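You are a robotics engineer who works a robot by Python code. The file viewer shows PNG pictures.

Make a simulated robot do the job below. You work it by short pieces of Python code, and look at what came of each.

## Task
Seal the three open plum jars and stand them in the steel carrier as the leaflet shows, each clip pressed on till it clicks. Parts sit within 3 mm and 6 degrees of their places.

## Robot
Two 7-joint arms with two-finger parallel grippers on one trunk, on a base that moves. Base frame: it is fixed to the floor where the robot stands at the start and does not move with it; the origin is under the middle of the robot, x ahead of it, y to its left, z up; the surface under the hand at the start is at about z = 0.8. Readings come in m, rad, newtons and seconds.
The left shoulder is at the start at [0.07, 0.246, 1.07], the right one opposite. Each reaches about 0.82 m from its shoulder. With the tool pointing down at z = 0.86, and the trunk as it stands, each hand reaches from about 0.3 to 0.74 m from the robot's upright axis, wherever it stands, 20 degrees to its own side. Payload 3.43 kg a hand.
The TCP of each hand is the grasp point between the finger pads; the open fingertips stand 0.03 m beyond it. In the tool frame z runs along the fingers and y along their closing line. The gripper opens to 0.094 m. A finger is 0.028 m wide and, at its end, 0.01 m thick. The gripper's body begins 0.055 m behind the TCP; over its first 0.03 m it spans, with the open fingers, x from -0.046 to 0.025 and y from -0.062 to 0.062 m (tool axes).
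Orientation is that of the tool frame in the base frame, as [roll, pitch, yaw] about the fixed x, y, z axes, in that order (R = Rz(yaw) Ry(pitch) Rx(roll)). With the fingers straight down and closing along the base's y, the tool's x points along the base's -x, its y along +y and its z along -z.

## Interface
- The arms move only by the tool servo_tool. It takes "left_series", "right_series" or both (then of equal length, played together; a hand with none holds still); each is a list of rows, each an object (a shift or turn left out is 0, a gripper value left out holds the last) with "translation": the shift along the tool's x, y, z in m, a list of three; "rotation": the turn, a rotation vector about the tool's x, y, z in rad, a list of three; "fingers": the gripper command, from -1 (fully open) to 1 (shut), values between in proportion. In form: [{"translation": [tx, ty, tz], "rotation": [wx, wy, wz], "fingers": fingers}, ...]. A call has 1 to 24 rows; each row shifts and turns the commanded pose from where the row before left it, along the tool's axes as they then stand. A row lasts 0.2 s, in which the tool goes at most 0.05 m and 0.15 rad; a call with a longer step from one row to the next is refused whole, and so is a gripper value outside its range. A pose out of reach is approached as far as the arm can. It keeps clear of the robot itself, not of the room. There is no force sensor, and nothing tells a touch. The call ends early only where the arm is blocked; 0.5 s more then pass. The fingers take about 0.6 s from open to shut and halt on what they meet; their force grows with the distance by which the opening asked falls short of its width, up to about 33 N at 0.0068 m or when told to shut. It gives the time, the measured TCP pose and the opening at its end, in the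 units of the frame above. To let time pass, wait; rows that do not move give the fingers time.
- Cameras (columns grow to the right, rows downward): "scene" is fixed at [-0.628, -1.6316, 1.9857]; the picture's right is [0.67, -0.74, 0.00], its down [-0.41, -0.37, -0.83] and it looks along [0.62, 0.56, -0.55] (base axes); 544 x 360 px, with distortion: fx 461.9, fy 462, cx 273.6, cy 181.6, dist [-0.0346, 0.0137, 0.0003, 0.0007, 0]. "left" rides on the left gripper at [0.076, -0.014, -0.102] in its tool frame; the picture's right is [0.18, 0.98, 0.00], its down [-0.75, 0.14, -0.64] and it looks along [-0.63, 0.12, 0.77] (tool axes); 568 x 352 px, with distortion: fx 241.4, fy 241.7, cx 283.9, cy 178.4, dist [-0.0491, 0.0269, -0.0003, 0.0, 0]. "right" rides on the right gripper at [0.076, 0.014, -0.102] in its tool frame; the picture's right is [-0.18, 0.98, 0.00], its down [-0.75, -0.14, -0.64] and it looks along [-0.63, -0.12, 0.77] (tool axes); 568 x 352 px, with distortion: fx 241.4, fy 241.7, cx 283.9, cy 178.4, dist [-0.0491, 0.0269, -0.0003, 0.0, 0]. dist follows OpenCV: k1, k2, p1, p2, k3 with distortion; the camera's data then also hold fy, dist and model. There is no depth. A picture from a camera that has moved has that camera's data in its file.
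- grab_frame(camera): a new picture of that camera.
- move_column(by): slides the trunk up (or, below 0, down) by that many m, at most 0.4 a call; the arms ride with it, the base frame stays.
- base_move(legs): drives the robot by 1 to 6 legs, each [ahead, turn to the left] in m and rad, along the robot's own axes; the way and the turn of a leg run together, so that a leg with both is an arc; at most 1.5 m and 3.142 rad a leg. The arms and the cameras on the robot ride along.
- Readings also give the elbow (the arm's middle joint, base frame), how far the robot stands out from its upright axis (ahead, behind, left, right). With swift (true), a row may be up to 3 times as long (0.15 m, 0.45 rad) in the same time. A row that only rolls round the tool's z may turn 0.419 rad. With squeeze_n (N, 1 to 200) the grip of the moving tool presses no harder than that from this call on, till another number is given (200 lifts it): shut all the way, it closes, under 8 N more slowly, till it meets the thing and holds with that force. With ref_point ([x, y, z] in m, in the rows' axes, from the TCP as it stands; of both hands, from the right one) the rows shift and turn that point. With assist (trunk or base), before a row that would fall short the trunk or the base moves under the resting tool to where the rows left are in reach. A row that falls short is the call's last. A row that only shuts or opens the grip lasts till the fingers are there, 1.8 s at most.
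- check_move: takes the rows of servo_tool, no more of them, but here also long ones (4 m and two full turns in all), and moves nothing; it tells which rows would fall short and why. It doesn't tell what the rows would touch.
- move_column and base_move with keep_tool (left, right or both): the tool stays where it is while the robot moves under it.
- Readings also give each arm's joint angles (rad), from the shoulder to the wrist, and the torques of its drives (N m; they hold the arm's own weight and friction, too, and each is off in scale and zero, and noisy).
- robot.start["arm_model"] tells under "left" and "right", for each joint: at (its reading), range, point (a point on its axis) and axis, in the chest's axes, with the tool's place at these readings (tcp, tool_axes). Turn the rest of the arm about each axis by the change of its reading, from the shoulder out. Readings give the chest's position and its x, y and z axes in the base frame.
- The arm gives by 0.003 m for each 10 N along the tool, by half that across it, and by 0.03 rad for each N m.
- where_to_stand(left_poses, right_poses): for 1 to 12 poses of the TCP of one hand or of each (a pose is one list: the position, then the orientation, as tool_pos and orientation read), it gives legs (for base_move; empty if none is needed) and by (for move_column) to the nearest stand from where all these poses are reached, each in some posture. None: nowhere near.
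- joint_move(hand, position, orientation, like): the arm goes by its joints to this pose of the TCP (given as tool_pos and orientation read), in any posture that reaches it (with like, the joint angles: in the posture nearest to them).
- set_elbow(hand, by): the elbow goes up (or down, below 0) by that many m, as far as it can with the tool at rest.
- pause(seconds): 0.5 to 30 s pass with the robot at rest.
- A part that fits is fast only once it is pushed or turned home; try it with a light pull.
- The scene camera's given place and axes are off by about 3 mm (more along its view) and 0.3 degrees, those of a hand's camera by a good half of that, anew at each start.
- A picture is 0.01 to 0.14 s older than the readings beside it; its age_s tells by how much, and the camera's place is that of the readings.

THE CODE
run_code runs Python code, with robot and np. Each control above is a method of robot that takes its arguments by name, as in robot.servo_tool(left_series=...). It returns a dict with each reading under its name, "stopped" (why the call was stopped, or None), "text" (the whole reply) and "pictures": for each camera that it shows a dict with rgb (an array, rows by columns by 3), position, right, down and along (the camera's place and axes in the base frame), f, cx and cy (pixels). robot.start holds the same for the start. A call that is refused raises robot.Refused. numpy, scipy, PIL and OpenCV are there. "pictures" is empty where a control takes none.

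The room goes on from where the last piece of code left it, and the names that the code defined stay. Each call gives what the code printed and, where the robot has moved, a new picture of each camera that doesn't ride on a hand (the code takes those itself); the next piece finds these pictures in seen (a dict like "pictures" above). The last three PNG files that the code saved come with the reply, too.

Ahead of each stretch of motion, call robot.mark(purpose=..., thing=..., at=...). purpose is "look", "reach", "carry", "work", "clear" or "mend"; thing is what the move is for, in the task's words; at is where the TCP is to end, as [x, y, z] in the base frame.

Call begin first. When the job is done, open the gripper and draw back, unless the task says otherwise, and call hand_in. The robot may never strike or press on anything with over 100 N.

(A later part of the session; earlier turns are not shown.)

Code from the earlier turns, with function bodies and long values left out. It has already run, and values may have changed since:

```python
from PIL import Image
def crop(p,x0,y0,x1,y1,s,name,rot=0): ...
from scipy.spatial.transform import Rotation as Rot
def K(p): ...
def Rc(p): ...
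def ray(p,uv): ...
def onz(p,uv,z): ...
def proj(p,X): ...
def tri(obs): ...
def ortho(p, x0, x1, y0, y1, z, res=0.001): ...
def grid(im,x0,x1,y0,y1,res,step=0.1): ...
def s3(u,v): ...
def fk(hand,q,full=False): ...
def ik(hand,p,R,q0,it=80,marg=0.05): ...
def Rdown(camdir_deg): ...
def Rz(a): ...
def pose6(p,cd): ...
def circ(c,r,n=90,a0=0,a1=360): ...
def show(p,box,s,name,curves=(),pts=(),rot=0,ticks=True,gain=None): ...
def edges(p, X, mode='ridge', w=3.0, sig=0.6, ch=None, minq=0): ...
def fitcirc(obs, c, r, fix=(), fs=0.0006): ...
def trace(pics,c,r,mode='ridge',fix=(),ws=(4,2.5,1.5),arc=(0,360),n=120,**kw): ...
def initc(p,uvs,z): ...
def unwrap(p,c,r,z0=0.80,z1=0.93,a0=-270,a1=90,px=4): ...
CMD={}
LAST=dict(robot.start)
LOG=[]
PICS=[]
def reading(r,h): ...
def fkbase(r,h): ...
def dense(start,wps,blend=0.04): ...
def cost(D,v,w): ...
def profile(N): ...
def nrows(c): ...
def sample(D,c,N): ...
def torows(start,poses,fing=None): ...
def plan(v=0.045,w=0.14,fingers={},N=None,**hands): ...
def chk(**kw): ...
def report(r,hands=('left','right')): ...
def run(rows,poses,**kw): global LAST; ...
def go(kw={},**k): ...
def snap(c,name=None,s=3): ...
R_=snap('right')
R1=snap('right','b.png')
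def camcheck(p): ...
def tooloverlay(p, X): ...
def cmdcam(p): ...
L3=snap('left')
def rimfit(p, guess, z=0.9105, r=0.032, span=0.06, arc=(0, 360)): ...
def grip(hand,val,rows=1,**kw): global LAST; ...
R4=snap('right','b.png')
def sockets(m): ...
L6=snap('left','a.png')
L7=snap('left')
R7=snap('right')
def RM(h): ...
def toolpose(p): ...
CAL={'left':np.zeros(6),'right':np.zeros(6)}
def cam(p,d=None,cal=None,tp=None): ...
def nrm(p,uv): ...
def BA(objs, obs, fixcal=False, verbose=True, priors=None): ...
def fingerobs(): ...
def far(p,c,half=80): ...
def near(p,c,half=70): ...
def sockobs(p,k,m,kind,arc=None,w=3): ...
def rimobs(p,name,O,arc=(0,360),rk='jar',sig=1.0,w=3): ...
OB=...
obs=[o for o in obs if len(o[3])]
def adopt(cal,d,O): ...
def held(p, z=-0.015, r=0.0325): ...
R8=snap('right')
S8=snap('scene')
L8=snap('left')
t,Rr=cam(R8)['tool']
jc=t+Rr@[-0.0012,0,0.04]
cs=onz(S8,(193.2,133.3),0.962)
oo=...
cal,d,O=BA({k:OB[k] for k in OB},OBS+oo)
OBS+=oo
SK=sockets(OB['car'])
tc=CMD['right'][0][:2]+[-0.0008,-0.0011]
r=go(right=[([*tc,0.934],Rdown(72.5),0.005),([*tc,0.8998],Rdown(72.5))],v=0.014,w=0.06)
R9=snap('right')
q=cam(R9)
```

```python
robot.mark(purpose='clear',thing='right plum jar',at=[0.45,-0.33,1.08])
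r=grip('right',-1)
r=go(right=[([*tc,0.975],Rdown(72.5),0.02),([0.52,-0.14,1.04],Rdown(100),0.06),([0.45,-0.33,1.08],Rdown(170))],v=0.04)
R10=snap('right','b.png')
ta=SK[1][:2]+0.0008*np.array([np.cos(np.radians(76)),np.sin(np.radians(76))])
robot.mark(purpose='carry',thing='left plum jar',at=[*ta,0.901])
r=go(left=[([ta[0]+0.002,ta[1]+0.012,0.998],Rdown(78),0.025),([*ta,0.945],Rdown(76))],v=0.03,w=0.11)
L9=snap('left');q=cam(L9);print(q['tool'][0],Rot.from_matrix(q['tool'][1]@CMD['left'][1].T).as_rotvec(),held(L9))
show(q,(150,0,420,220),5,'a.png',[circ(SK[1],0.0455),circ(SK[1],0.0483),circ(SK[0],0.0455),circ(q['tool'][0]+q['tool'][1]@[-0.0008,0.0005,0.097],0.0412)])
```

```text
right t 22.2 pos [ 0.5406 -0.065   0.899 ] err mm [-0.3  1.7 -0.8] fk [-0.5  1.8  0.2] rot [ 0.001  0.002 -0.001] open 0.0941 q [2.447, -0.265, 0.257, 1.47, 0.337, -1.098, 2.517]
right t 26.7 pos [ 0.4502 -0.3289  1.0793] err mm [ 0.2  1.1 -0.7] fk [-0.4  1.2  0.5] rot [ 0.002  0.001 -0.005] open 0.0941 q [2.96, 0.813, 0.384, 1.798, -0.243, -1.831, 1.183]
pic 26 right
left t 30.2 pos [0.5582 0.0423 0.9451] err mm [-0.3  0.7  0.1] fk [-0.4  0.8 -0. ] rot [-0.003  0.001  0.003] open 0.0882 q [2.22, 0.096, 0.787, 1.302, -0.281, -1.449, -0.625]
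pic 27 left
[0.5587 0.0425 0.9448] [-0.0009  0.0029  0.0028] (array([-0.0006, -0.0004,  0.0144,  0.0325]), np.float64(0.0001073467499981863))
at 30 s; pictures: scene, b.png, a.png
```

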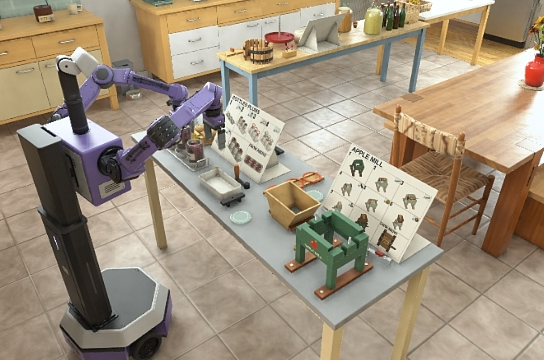

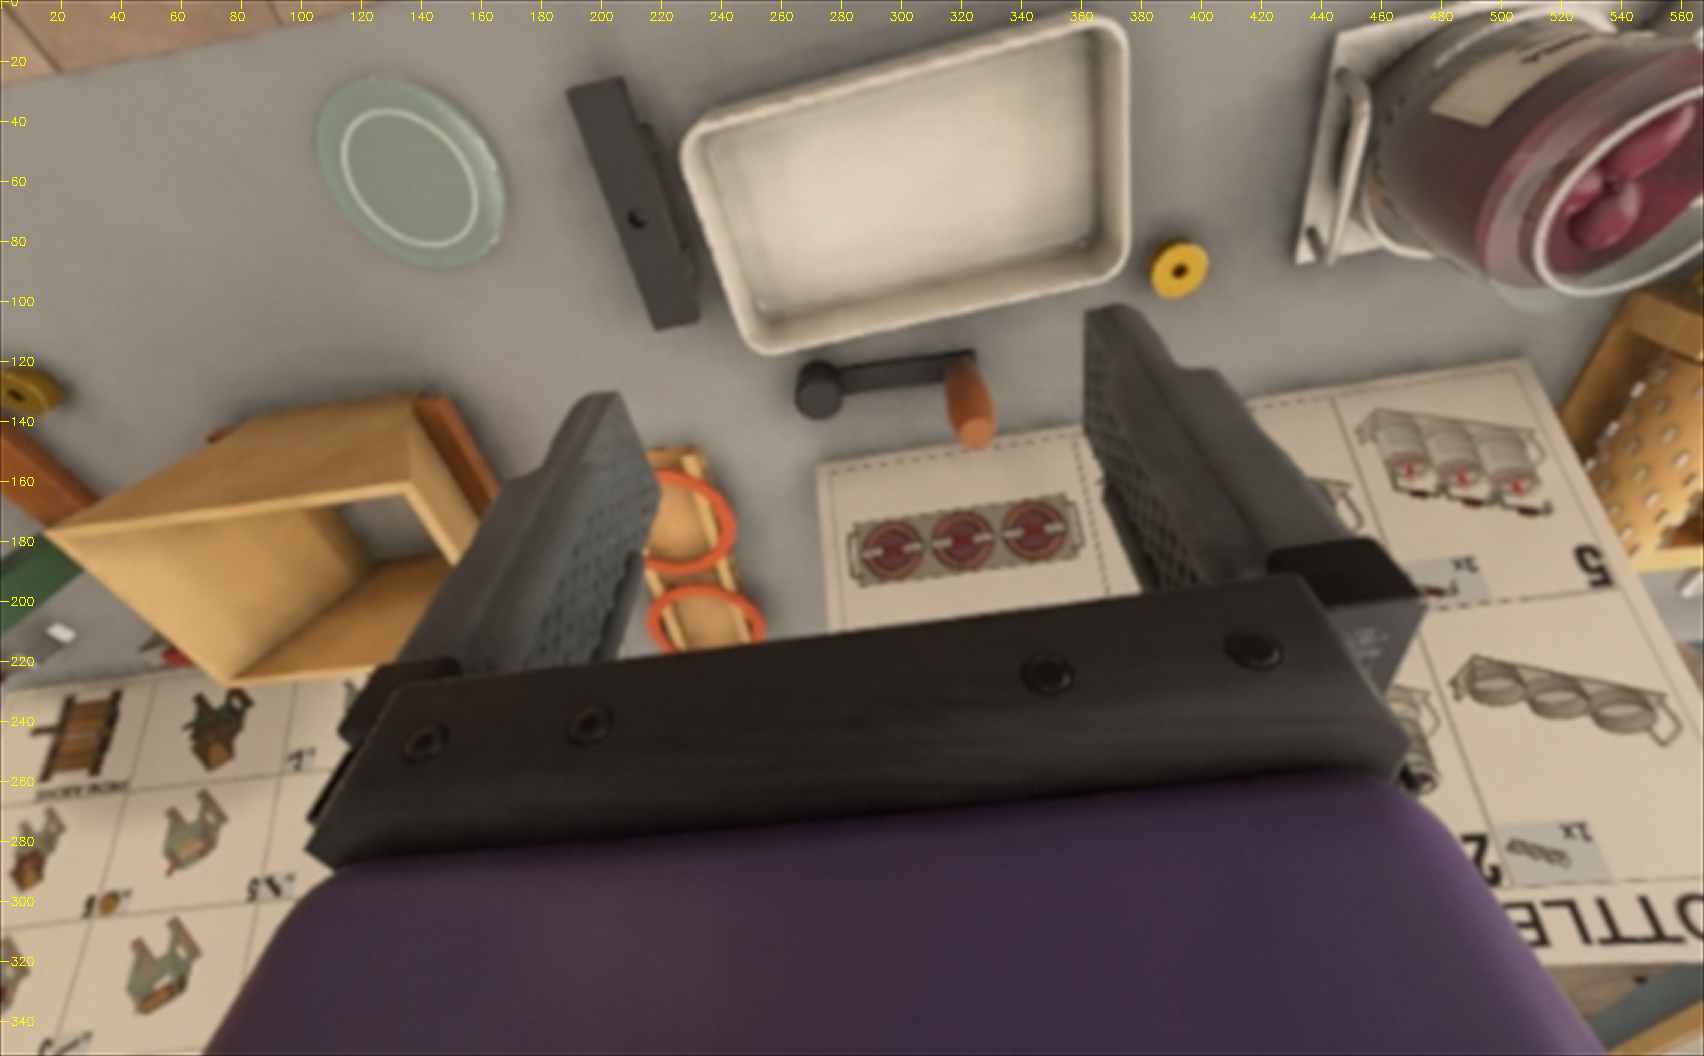

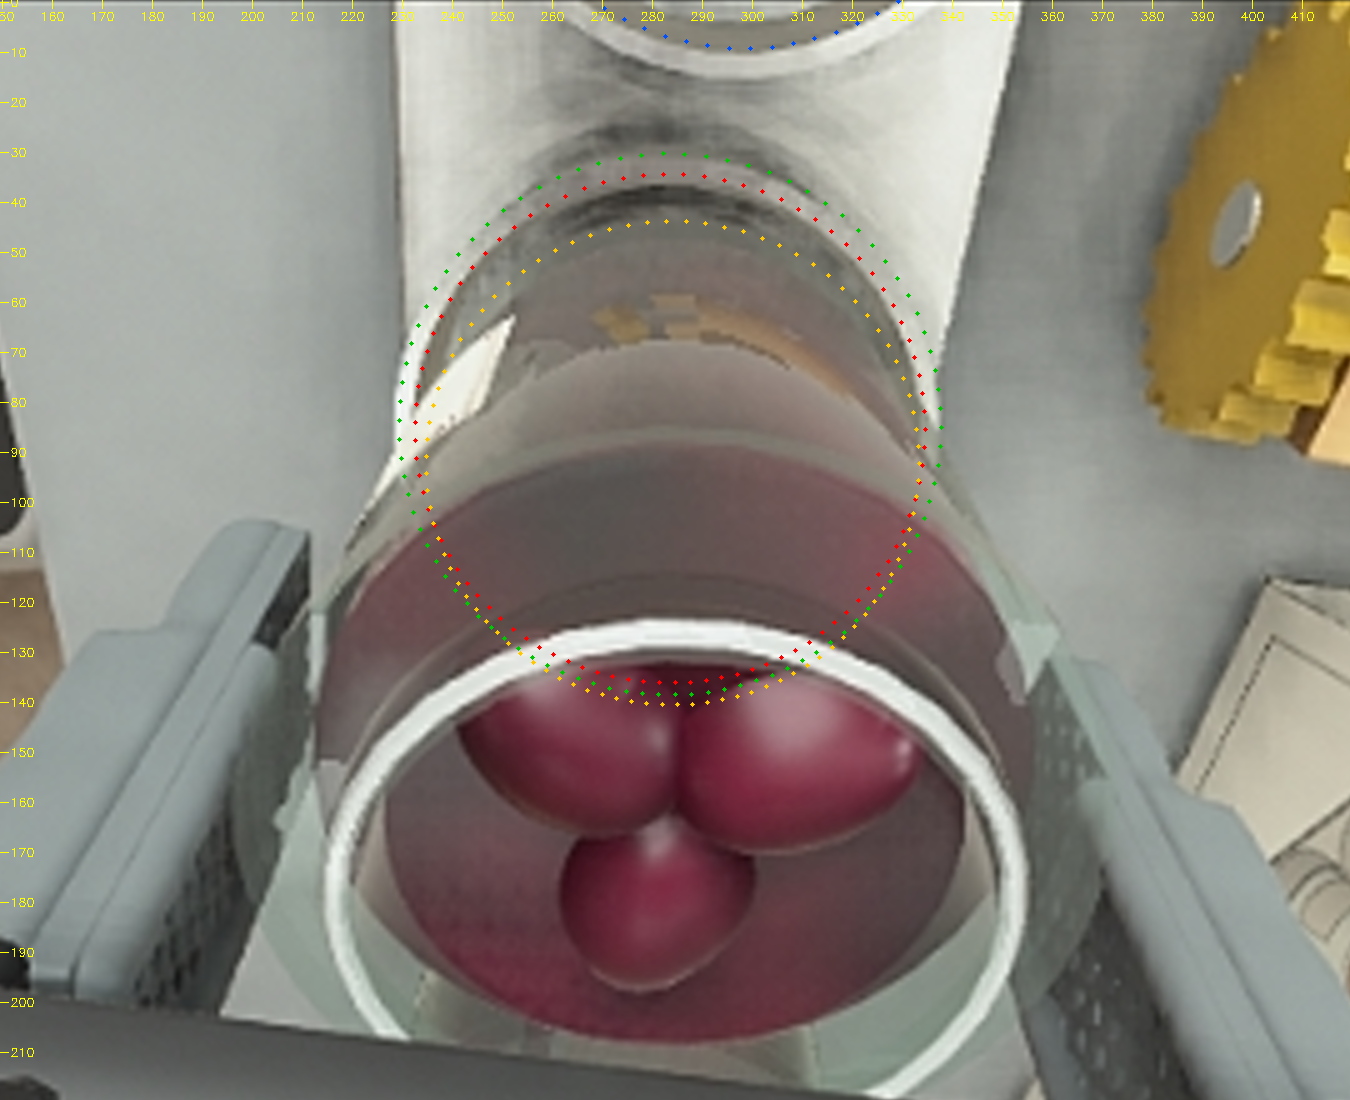

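```python
ta=CMD['left'][0][:2]+[-0.0006,-0.0011]
r=go(left=[([*ta,0.935],Rdown(76),0.004),([*ta,0.9003],Rdown(76))],v=0.014,w=0.06)
L10=snap('left');print(held(L10));print(r['left_joint torques'],LOG[-2][1]['left_joint torques'])
q=cam(L10)
show(q,(150,0,420,220),5,'a.png',[circ(SK[1],0.0455),circ(SK[1],0.0483),circ(SK[0],0.0455)])
# scene camera correction from known points
S10=snap('scene');show(S10,(140,85,260,185),12,'b.png')
```

```text
left t 31.6 pos [0.5569 0.0411 0.9022] err mm [-1.   0.6  1.9] fk [-0.3  0.3  1.2] rot [-0.003  0.001  0.003] open 0.0882 q [2.162, 0.079, 0.756, 1.323, -0.346, -1.34, -0.648]
pic 28 left
(array([-0.0006, -0.0003,  0.0144,  0.0325]), np.float64(0.00012484848866997633))
[22.52, 1.17, 6.42, -8.94, 0.03, 0.21, -0.11] [25.96, 2.16, 7.24, -11.09, -0.09, 0.05, -0.11]
pic 29 scene
at 32 s; pictures: scene, a.png, b.png
```

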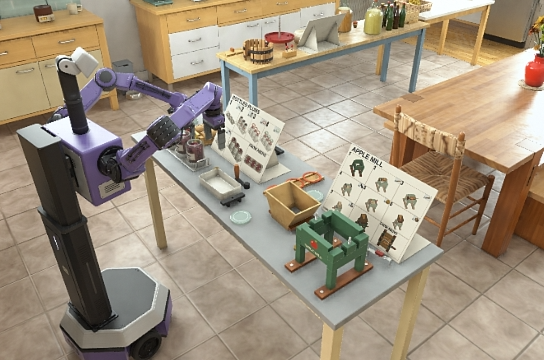

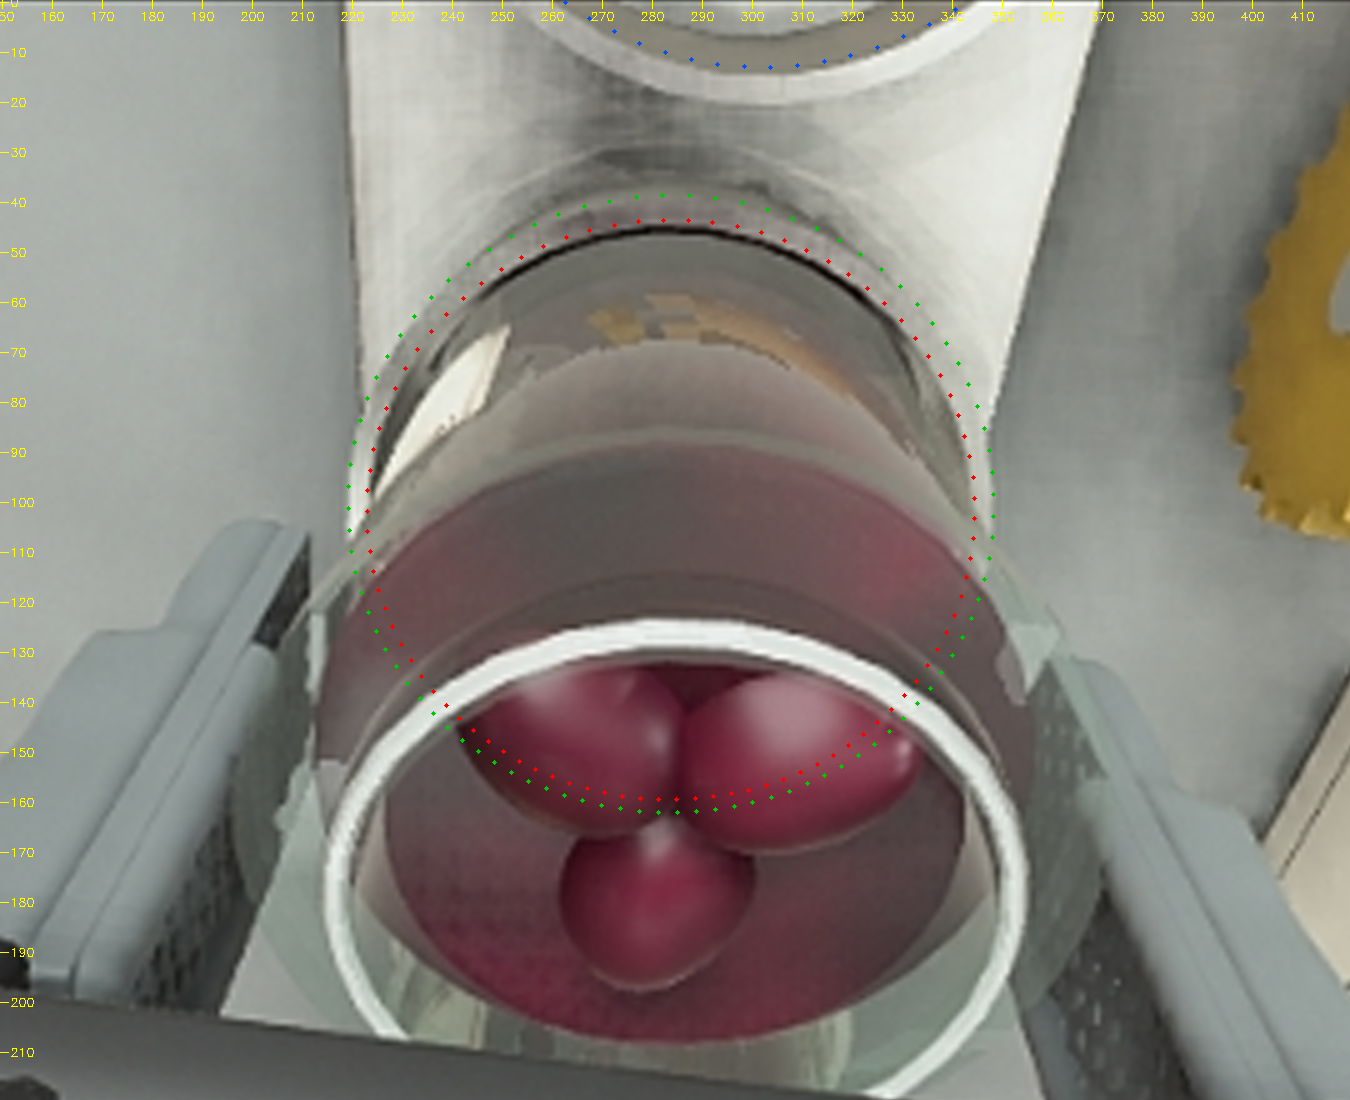

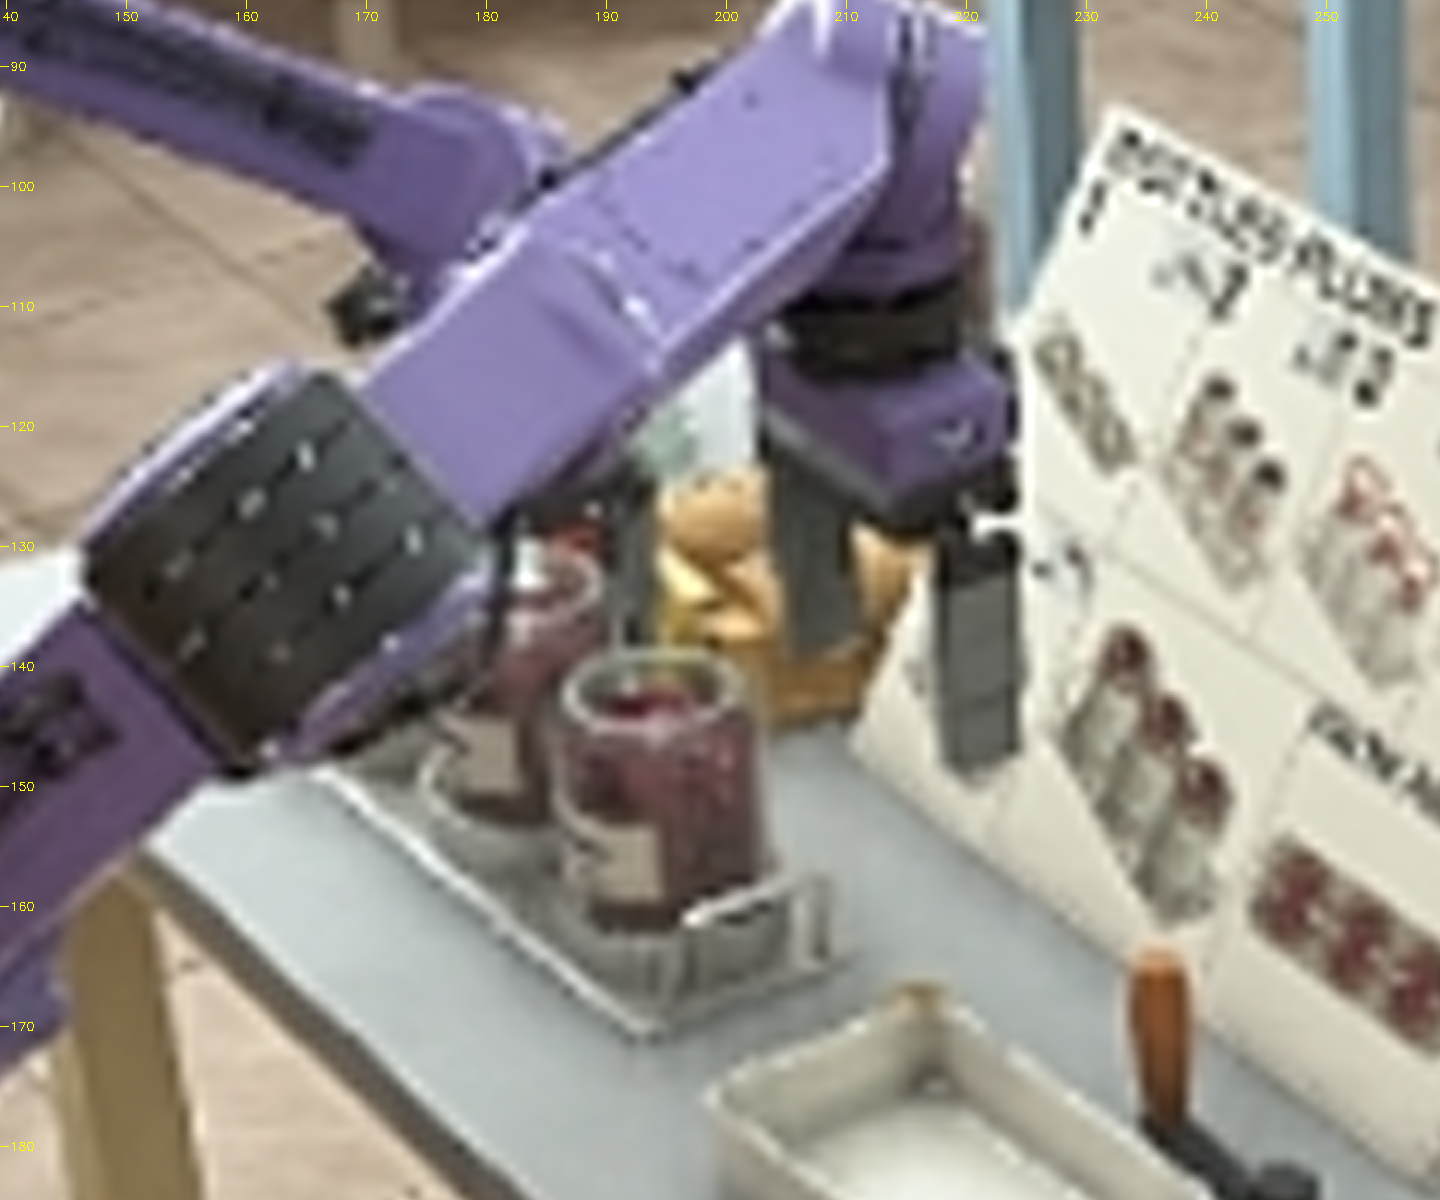

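```python
def stand_now(r=None):
    r=r or LAST;A=np.array(r['chest axes']).T;c=np.array(r['chest position']);return np.array([c[0],c[1],np.degrees(np.arctan2(A[1,0],A[0,0])),c[2]-1.07])
def remap(pose,st_from,st_to):
    Ra=Rz(np.radians(st_from[2]));Rb=Rz(np.radians(st_to[2]));a=np.array([st_from[0],st_from[1],st_from[3]]);b=np.array([st_to[0],st_to[1],st_to[3]])
    return (Rb@Ra.T@(np.array(pose[0],float)-a)+b,Rb@Ra.T@pose[1])
def chk_at(st,hand,poses):
    cur=stand_now();ps=[remap(p,st,cur) for p in poses]
    r=robot.check_move(**{hand+'_series':torows(CMD[hand],ps)});return r['text']
D=Rdown
JB=np.array([0.922,0.235])
Lseq=[([0.60,0.10,1.04],D(80)),([*JB,0.96],D(100)),([*JB,0.897],D(100)),([*JB,1.0],D(100)),([0.7,0.2,1.01],D(200)),([*SK[0][:2],1.0],D(250)),([*SK[0][:2],0.90],D(250)),([*SK[0][:2],1.0],D(250)),([0.802,0.305,0.9],D(180)),([0.802,0.305,0.832],D(180))]
Rseq=[([0.60,-0.52,0.98],D(170)),([0.60,-0.52,0.845],D(170)),([0.55,-0.3,1.0],D(200)),([*SK[0][:2],0.99],D(250)),([*SK[0][:2],0.935],D(250)),([0.6,-0.45,1.0],D(190)),([0.81,-0.56,0.90],D(170)),([0.81,-0.56,0.845],D(170)),([0.6,-0.45,1.0],D(190)),([*SK[2][:2],0.99],D(220)),([*SK[2][:2],0.935],D(220)),([0.6,-0.45,1.0],D(190)),([0.72,-0.66,0.83],D(170)),([0.6,-0.55,1.0],D(170)),([0.385,-0.531,0.95],D(170)),([0.385,-0.531,0.83],D(170))]
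for st in [(0.24,-0.03,-5,0),(0.225,-0.02,-10,0),(0.22,0,0,0),(0.24,-0.03,-5,0.05)]:
    print(st);print('L',chk_at(st,'left',Lseq));print('R',chk_at(st,'right',Rseq[:8]));print('R',chk_at(st,'right',Rseq[8:]))
print(tri([(cam(R_),s3(722,471)),(cam(R1),(340.3,150.7))]),tri([(cam(R_),s3(730,575)),(cam(R1),(336.5,188))]))
print(onz(cam(R1),(286,196),0.814))
print(tri([(S8,(214.8,100.7)),(cam(L3),(70,270))]))
```

```text
(0.24, -0.03, -5, 0)
L every row is in reach
R right hand would fall short: row 4, 5, 6 (row 4: the arm would meet the other arm; short by 0.064 m and 0.14 rad; another posture of the arm reaches the last pose; with assist the robot looks for a place from which the rows are in reach)
R every row is in reach
(0.225, -0.02, -10, 0)
L left hand would fall short: row 7 (row 7: joint 4, 7 at its end (1 is at the shoulder); short by 0.03 m and 0.0 rad; another posture of the arm reaches the last pose; with assist the robot looks for a place from which the rows are in reach)
R right hand would fall short: row 4, 5, 6 (row 4: the arm would meet the other arm; short by 0.09 m and 0.192 rad; another posture of the arm reaches the last pose; with assist the robot looks for a place from which the rows are in reach)
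R every row is in reach
(0.22, 0, 0, 0)
L left hand would fall short: row 2, 3, 4 (row 2: the arm is stretched; short by 0.011 m and 0.017 rad; another posture of the arm reaches the last pose; with assist the robot looks for a place from which the rows are in reach)
R right hand would fall short: row 4, 5 (row 4: the arm would meet the other arm; short by 0.029 m and 0.052 rad; another posture of the arm reaches the last pose; with assist the robot looks for a place from which the rows are in reach)
R every row is in reach
(0.24, -0.03, -5, 0.05)
L every row is in reach
R right hand would fall short: row 4 (row 4: the arm would meet the robot's body; short by 0.018 m and 0.035 rad; another posture of the arm reaches the last pose; with assist the robot looks for a place from which the rows are in reach)
R every row is in reach
(array([ 0.6123, -0.5204,  0.8146]), [array([0. , 0.1]), array([-0. , -0.1])]) (array([ 0.7142, -0.5459,  0.8101]), [array([ 0. , -0.1]), array([0. , 0.2])])
[ 0.6976 -0.6614  0.814 ]
(array([0.9313, 0.2313, 0.9167]), [array([-0.2,  1.8]), array([-3.7,  8.6])])
at 32 s; pictures: scene
```

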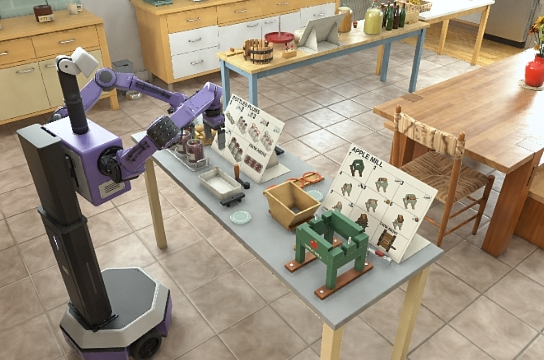

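```python
robot.mark(purpose='clear',thing='middle plum jar',at=[0.565,0.23,1.05])
r=grip('left',-1)
r=go(left=[([*ta,0.985],Rdown(76),0.03),([0.565,0.23,1.05],Rdown(100))],v=0.04)
L11=snap('left','a.png')
JB=np.array([0.926,0.233])
Lseq=[([*JB,0.96],D(100)),([*JB,0.897],D(100)),([*JB,1.0],D(100)),([0.7,0.2,1.01],D(200)),([*SK[0][:2],1.0],D(250)),([*SK[0][:2],0.90],D(250)),([*SK[0][:2],1.0],D(250)),([0.802,0.305,0.9],D(180)),([0.802,0.305,0.832],D(180))]
Rseq=[([0.61,-0.52,0.98],D(170)),([0.61,-0.52,0.835],D(170)),([0.55,-0.3,1.0],D(200)),([*SK[0][:2],0.99],D(250)),([*SK[0][:2],0.935],D(250)),([0.6,-0.45,1.0],D(190)),([0.816,-0.57,0.90],D(170)),([0.816,-0.57,0.835],D(170)),([0.6,-0.45,1.0],D(190)),([*SK[2][:2],0.99],D(220)),([*SK[2][:2],0.935],D(220)),([0.6,-0.45,1.0],D(190)),([0.70,-0.66,0.83],D(170)),([0.6,-0.55,1.0],D(170)),([0.385,-0.531,0.95],D(170)),([0.385,-0.531,0.83],D(170))]
for st in [(0.24,-0.015,-5,0),(0.26,0,0,0),(0.25,-0.005,-2,0),(0.25,-0.005,-2,0.04),(0.24,-0.015,8,0),(0.21,-0.03,-17,0),(0.21,-0.03,10,0)]:
    print(st);print('L',chk_at(st,'left',Lseq));print('R',chk_at(st,'right',Rseq[:8]));print('R',chk_at(st,'right',Rseq[8:]))
```

```text
left t 32.4 pos [0.5571 0.041  0.9004] err mm [-0.8  0.5  0.1] fk [-1.2  0.7 -1.1] rot [-0.003  0.001  0.003] open 0.0941 q [2.159, 0.079, 0.754, 1.325, -0.347, -1.337, -0.649]
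left t 35.4 pos [0.5646 0.2312 1.0493] err mm [-0.4  1.2 -0.7] fk [ 0.3  0.2 -1.5] rot [ 0.003 -0.    -0.003] open 0.0941 q [2.492, 0.428, 0.59, 1.363, -0.155, -1.689, -0.459]
pic 30 left
(0.24, -0.015, -5, 0)
L every row is in reach
R every row is in reach
R every row is in reach
(0.26, 0, 0, 0)
L every row is in reach
R every row is in reach
R right hand would fall short: row 4 (row 4: joint 4 at its end (1 is at the shoulder); short by 0.284 m and 0.384 rad; another posture of the arm reaches the last pose; with assist the robot looks for a place from which the rows are in reach)
(0.25, -0.005, -2, 0)
L every row is in reach
R every row is in reach
R right hand would fall short: row 8 (row 8: joint 2, 6 at its end (1 is at the shoulder); short by 0.1 m and 0.0 rad; another posture of the arm reaches the last pose; with assist the robot looks for a place from which the rows are in reach)
(0.25, -0.005, -2, 0.04)
L every row is in reach
R every row is in reach
R every row is in reach
(0.24, -0.015, 8, 0)
L left hand would fall short: row 1, 2, 3, 4 (row 1: the arm is stretched; short by 0.039 m and 0.035 rad; another posture of the arm reaches the last pose; with assist the robot looks for a place from which the rows are in reach)
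R right hand would fall short: row 3, 4 (row 3: joint 4 at its end (1 is at the shoulder); short by 0.056 m and 0.105 rad; another posture of the arm reaches the last pose; with assist the robot looks for a place from which the rows are in reach)
R right hand would fall short: row 2, 4, 5, 7, 8 (row 2: joint 4 at its end (1 is at the shoulder); short by 0.171 m and 0.227 rad; another posture of the arm reaches the last pose; with assist the robot looks for a place from which the rows are in reach)
(0.21, -0.03, -17, 0)
L left hand would fall short: row 5, 6, 7, 8 (row 5: joint 1, 7 at its end (1 is at the shoulder); short by 0.034 m and 0.209 rad; another posture of the arm reaches the last pose; with assist the robot looks for a place from which the rows are in reach)
R right hand would fall short: row 4, 5, 6, 7, 8 (row 4: the arm would meet the robot's body; short by 0.062 m and 0.122 rad; no clear posture reaches the last pose from here; it does with the base 0.1 m ahead and 0.0 to the left; with assist the robot looks for a place from which the rows are in reach)
R every row is in reach
(0.21, -0.03, 10, 0)
L left hand would fall short: row 1, 2, 3, 4 (row 1: the arm is stretched; short by 0.084 m and 0.07 rad; another posture of the arm reaches the last pose; with assist the robot looks for a place from which the rows are in reach)
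R every row is in reach
R right hand would fall short: row 7, 8 (row 7: joint 2, 6 at its end (1 is at the shoulder); short by 0.052 m and 0.0 rad; another posture of the arm reaches the last pose; with assist the robot looks for a place from which the rows are in reach)
at 35 s; pictures: scene, a.png
```

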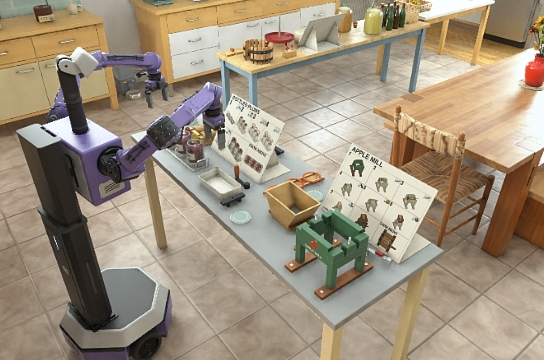

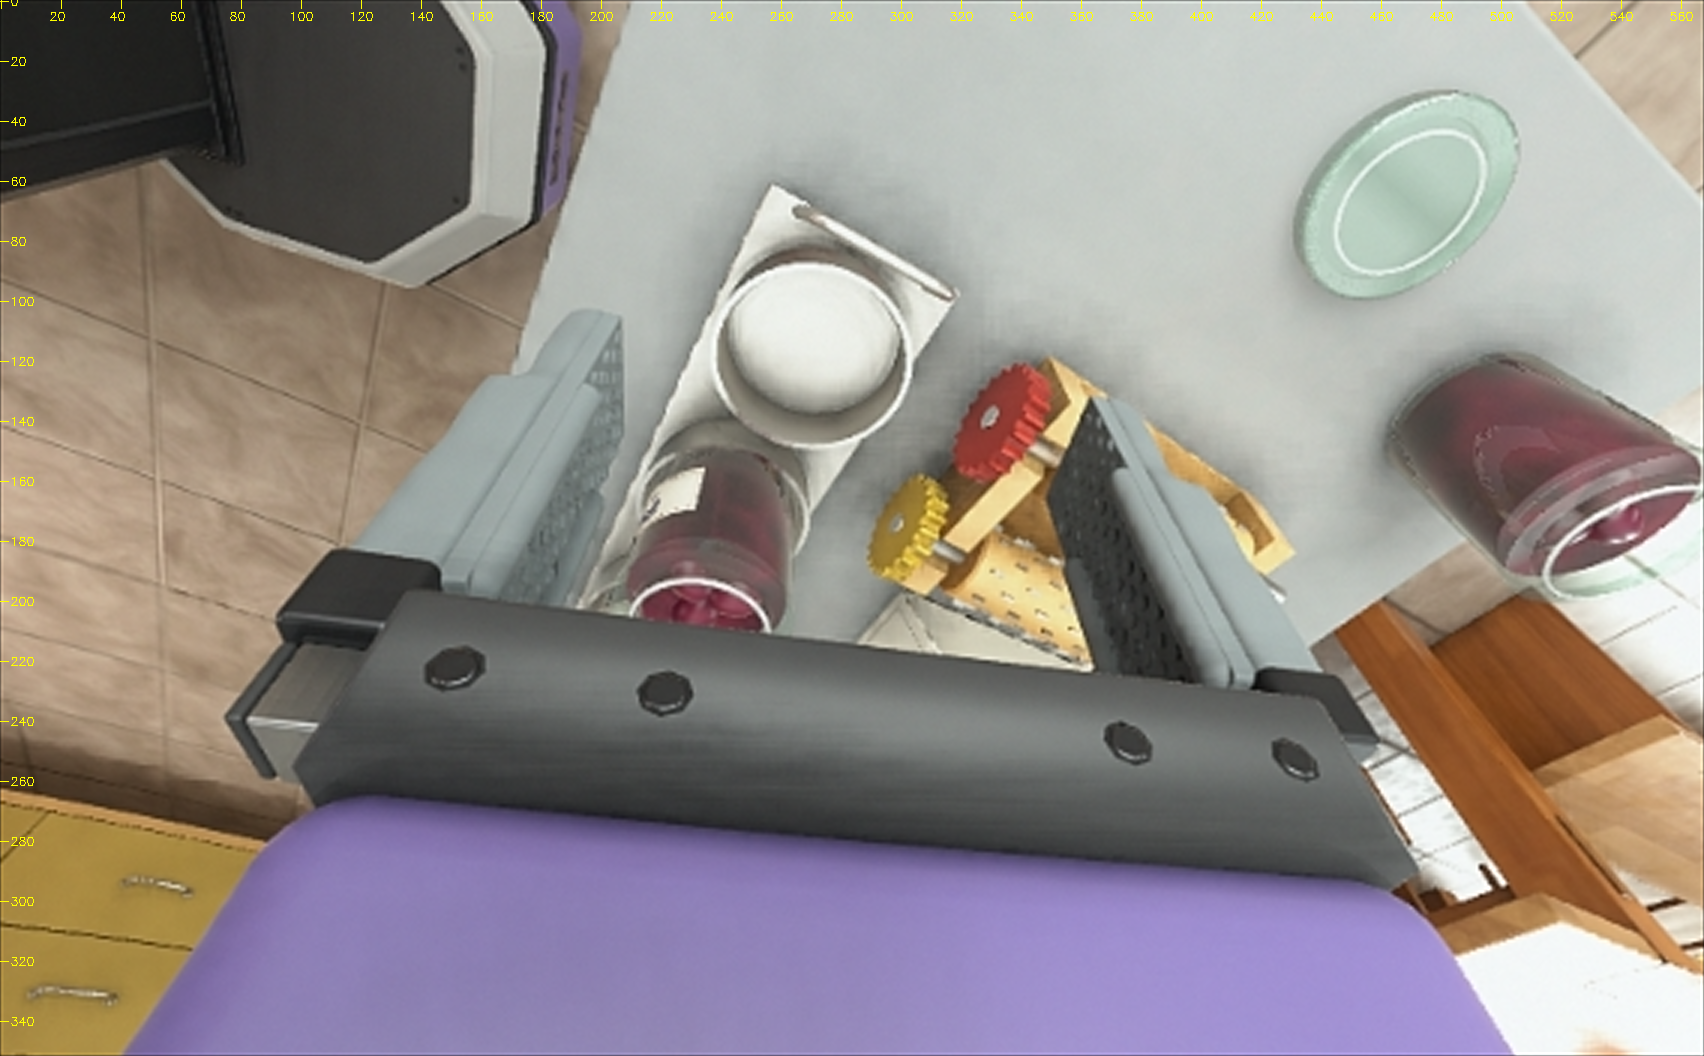

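```python
q=cam(L11)
c,r_=initc(q,[(515.5,190),(530,173),(560,162.5),(525,198)],0.9105);print('B',c,r_)
OB['B']=trace([q],c,0.0325,fix='zr',arc=(120,280))[0][:2];print(OB['B'])
OB['jarin']=np.array([0.9143]);OB['JM']=SK[1][:2].copy();OB['JR']=SK[2][:2].copy()
def rimin(p,name,arc=(0,360),sig=1.0,w=3):
    g=lambda O:np.r_[O[name][:2],O['jarin'][0],O['jar'][1]];x=g(OB)
    return ('c',p,g,edges(cam(p),circ(x[:3],x[3],60,*arc),'ridge',w,sig=sig)[0],0.3)
oo=[sockobs(L11,0,OB['car'],'in',(190,350),2),sockobs(L11,0,OB['car'],'out',(60,130),2),sockobs(L9,1,OB['car'],'out',(10,160),2),sockobs(L9,0,OB['car'],'in',(230,290),2),
    sockobs(L10,0,OB['car'],'in',(230,290),3),rimobs(L11,'l3',OB,rk='lidw',sig=0.6),rimobs(R10,'l1',OB,rk='lidw',sig=0.6),rimobs(L11,'B',OB,(120,280)),rimin(L11,'JM',(10,160)),rimin(R10,'JR',(220,360)),
    ('pt',L11,lambda O:O['nl'],[(257.3,60.7)],0.6),('pt',R10,lambda O:O['nr'],[(445.3,12)],0.8)]
cal,d,O=BA(OB,OBS+oo,verbose=False);adopt(cal,d,O);OBS+=oo;SK=sockets(OB['car']);print(CAL,SK,{k:OB[k] for k in ['B','JM','JR','jarin','l3','l1','car']})
def rebase(fn,keep=(),**kw):
    global LAST
    old=LAST;s0=stand_now(old);r=fn(**kw);LAST=r;s1=stand_now(r)
    for h in CMD:
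        if h not in keep: CMD[h]=remap(CMD[h],s0,s1)
    LOG.append((dict(CMD),{k:v for k,v in r.items() if k!='pictures'}))
    print('stand',s0,'->',s1,r['robot x, y, heading']);report(r);return r
robot.mark(purpose='reach',thing='far plum jar',at=[*OB['B'],0.897])
r=rebase(robot.base_move,legs=[[0.245,-0.087]])
L12=snap('left','a.png');R12=snap('right','b.png')
camcheck(L12);camcheck(R12)
```

```text
B [0.9367 0.2309 0.9105] 0.03138068745246561
[0.9375 0.2309]
{'left': array([ 0.0002, -0.0006,  0.0008, -0.0032, -0.0006,  0.0002]), 'right': array([ 0.0001,  0.0001, -0.001 ,  0.001 , -0.0016, -0.0007])} [array([0.5751, 0.1472, 0.831 ]), array([0.5581, 0.0407, 0.831 ]), array([ 0.5411, -0.0659,  0.831 ])] {'B': array([0.9385, 0.2304]), 'JM': array([0.5585, 0.0373]), 'JR': array([ 0.5435, -0.0636]), 'jarin': array([0.914]), 'l3': array([0.802 , 0.3048]), 'l1': array([ 0.3847, -0.5312]), 'car': array([0.5581, 0.0407, 1.4127, 0.1079, 0.831 , 0.0455, 0.0483])}
stand [ 0.0012  0.0006  0.     -0.0005] -> [ 0.2444 -0.0106 -5.0139 -0.0002] [0.2462, -0.0055, -0.087]
left t 37.3 pos [0.8261 0.1702 1.05  ] err mm [ 0.   1.6 -0.3] fk [ 0.8  0.4 -0.5] rot [-0.     0.001 -0.004] open 0.0941 q [2.491, 0.428, 0.59, 1.361, -0.155, -1.689, -0.459]
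right t 37.3 pos [ 0.6625 -0.378   1.0803] err mm [-0.1  1.2 -0. ] fk [ 0.1  1.1 -0.1] rot [ 0.    -0.004 -0.005] open 0.0941 q [2.958, 0.815, 0.384, 1.799, -0.246, -1.829, 1.182]
pic 31 left
pic 32 right
31 cmd [  76.1  -13.  -102.6] [-0.63    0.1169  0.7677] [ 0.1804  0.9836 -0.0016]
31 read [  74.5  -13.5 -102.9] [-0.6296  0.1197  0.7676] [ 0.1842  0.9829 -0.0022]
31 fk [  75.6  -14.  -103.2] [-0.6294  0.1174  0.7682] [ 0.1829  0.9832 -0.0003]
32 cmd [  77.2   15.6 -100.2] [-0.6331 -0.118   0.765 ] [-0.1881  0.9822 -0.0043]
32 read [  76.4   14.3 -100.5] [-0.6306 -0.1164  0.7673] [-0.1836  0.983  -0.002 ]
32 fk [  76.7   14.5 -100.6] [-0.6309 -0.1177  0.7669] [-0.1853  0.9827 -0.0017]
at 37 s; pictures: scene, a.png, b.png
```

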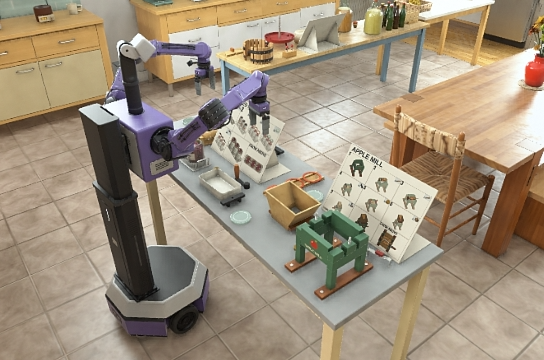

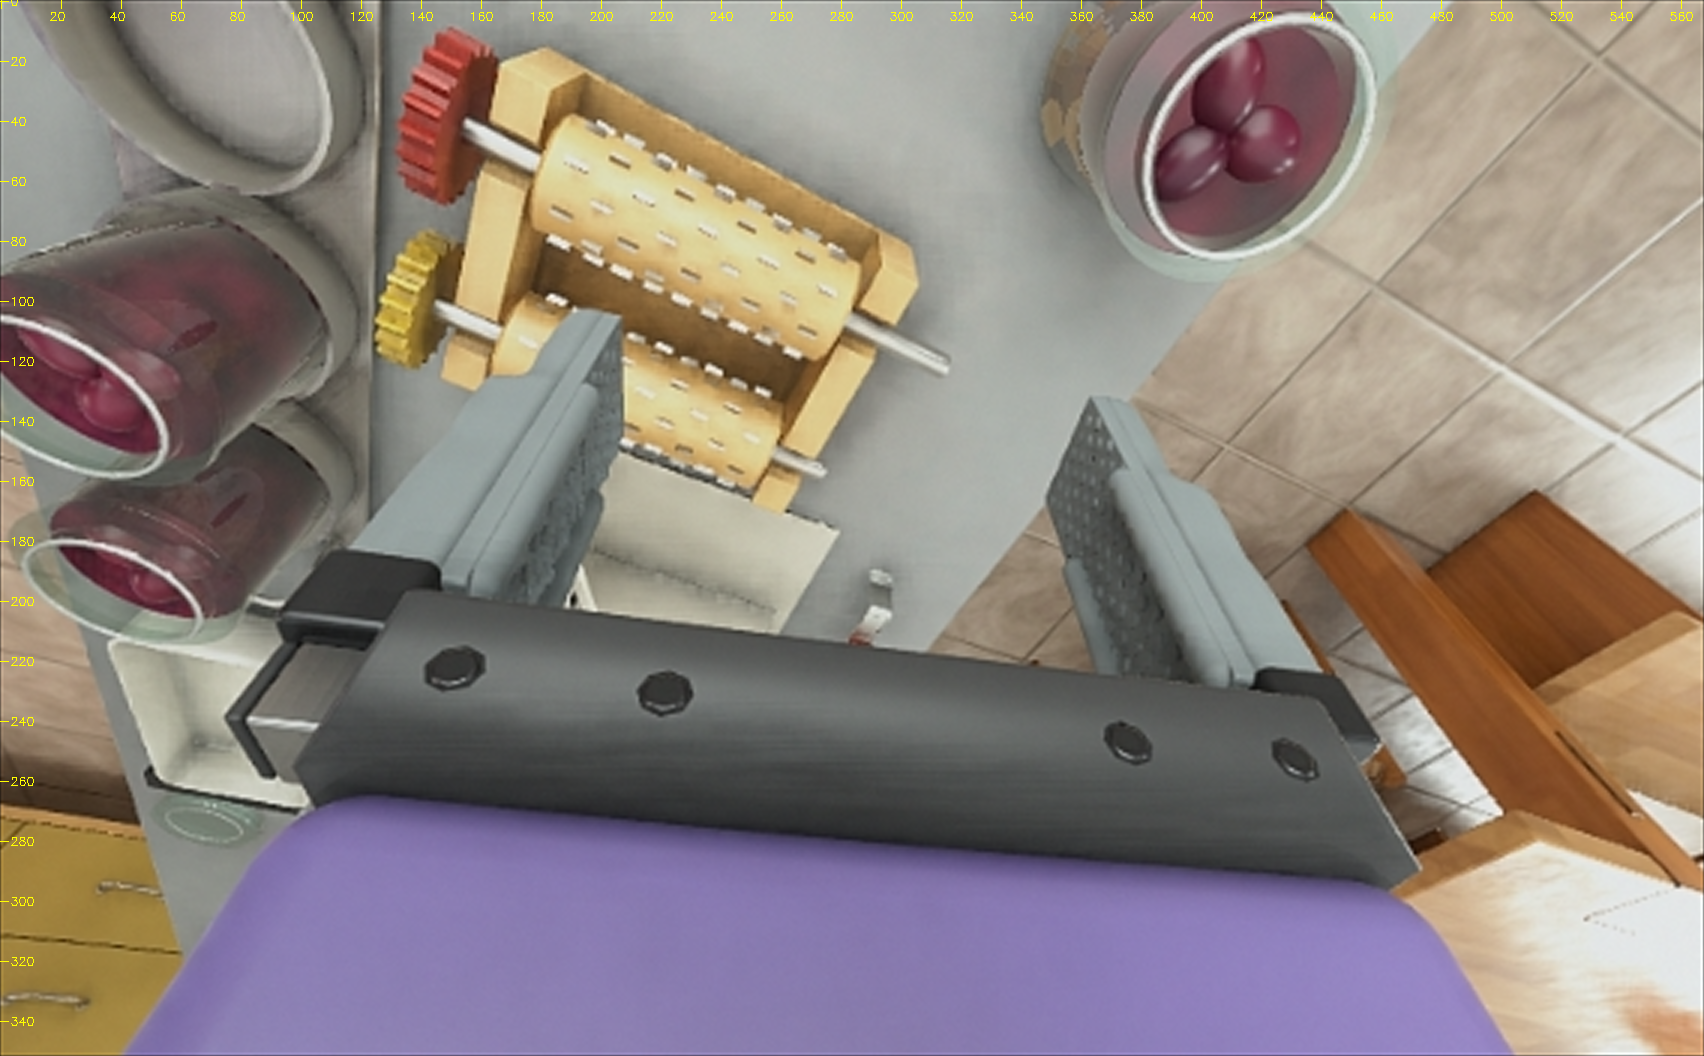

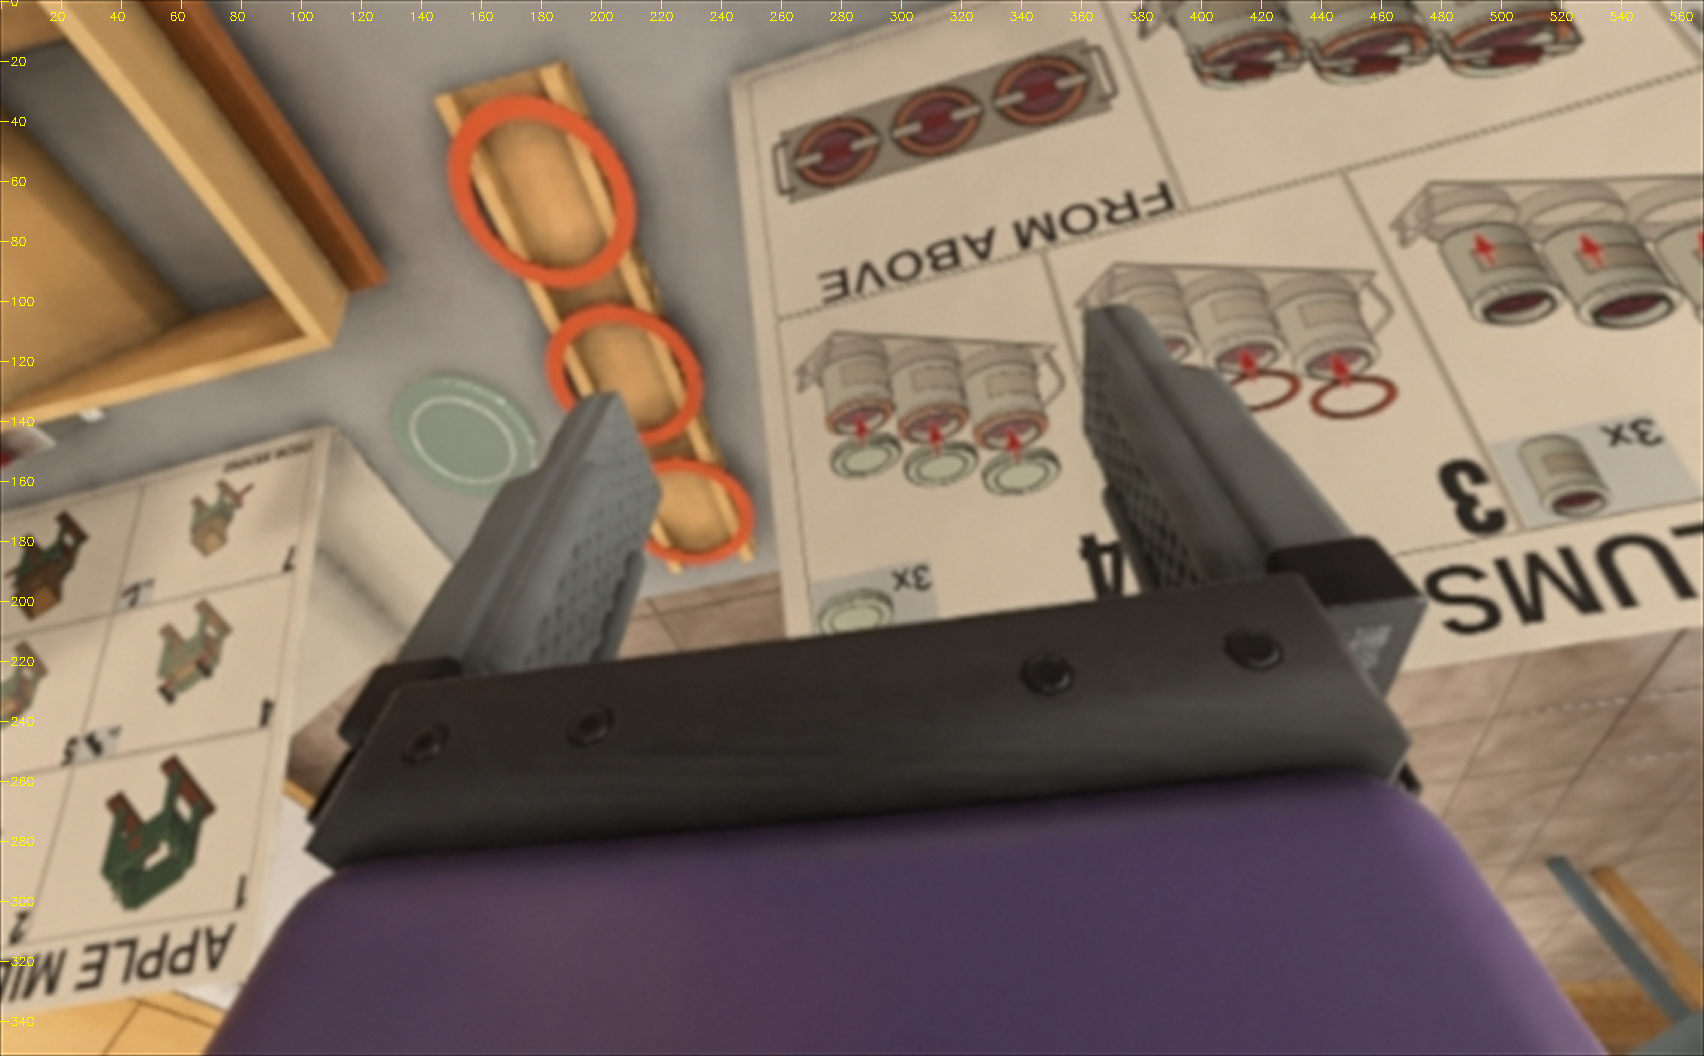

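```python
q=cam(L12)
OB['jarin']=np.array([0.9158]);OB['JM']=SK[1][:2].copy();OB['JR']=SK[2][:2].copy()
show(q,(0,0,190,230),6,'a.png',[circ(SK[0],0.047),circ([*SK[1][:2],0.9158],0.0325),circ([*SK[2][:2],0.9158],0.0325)])
show(q,(330,0,490,110),9,'b.png',[circ([*OB['B'],0.9103],0.0325)])
print(rimfit(q,OB['B'],0.9103,0.0325,0.015))
show(cam(R12),(250,90,420,220),9,'c.png',rot=180,ticks=False)
```

```text
(array([0.938 , 0.2302, 0.9103, 0.0324]), np.float64(0.00010237381110401317), np.float64(60.0))
at 37 s; pictures: a.png, b.png, c.png
```

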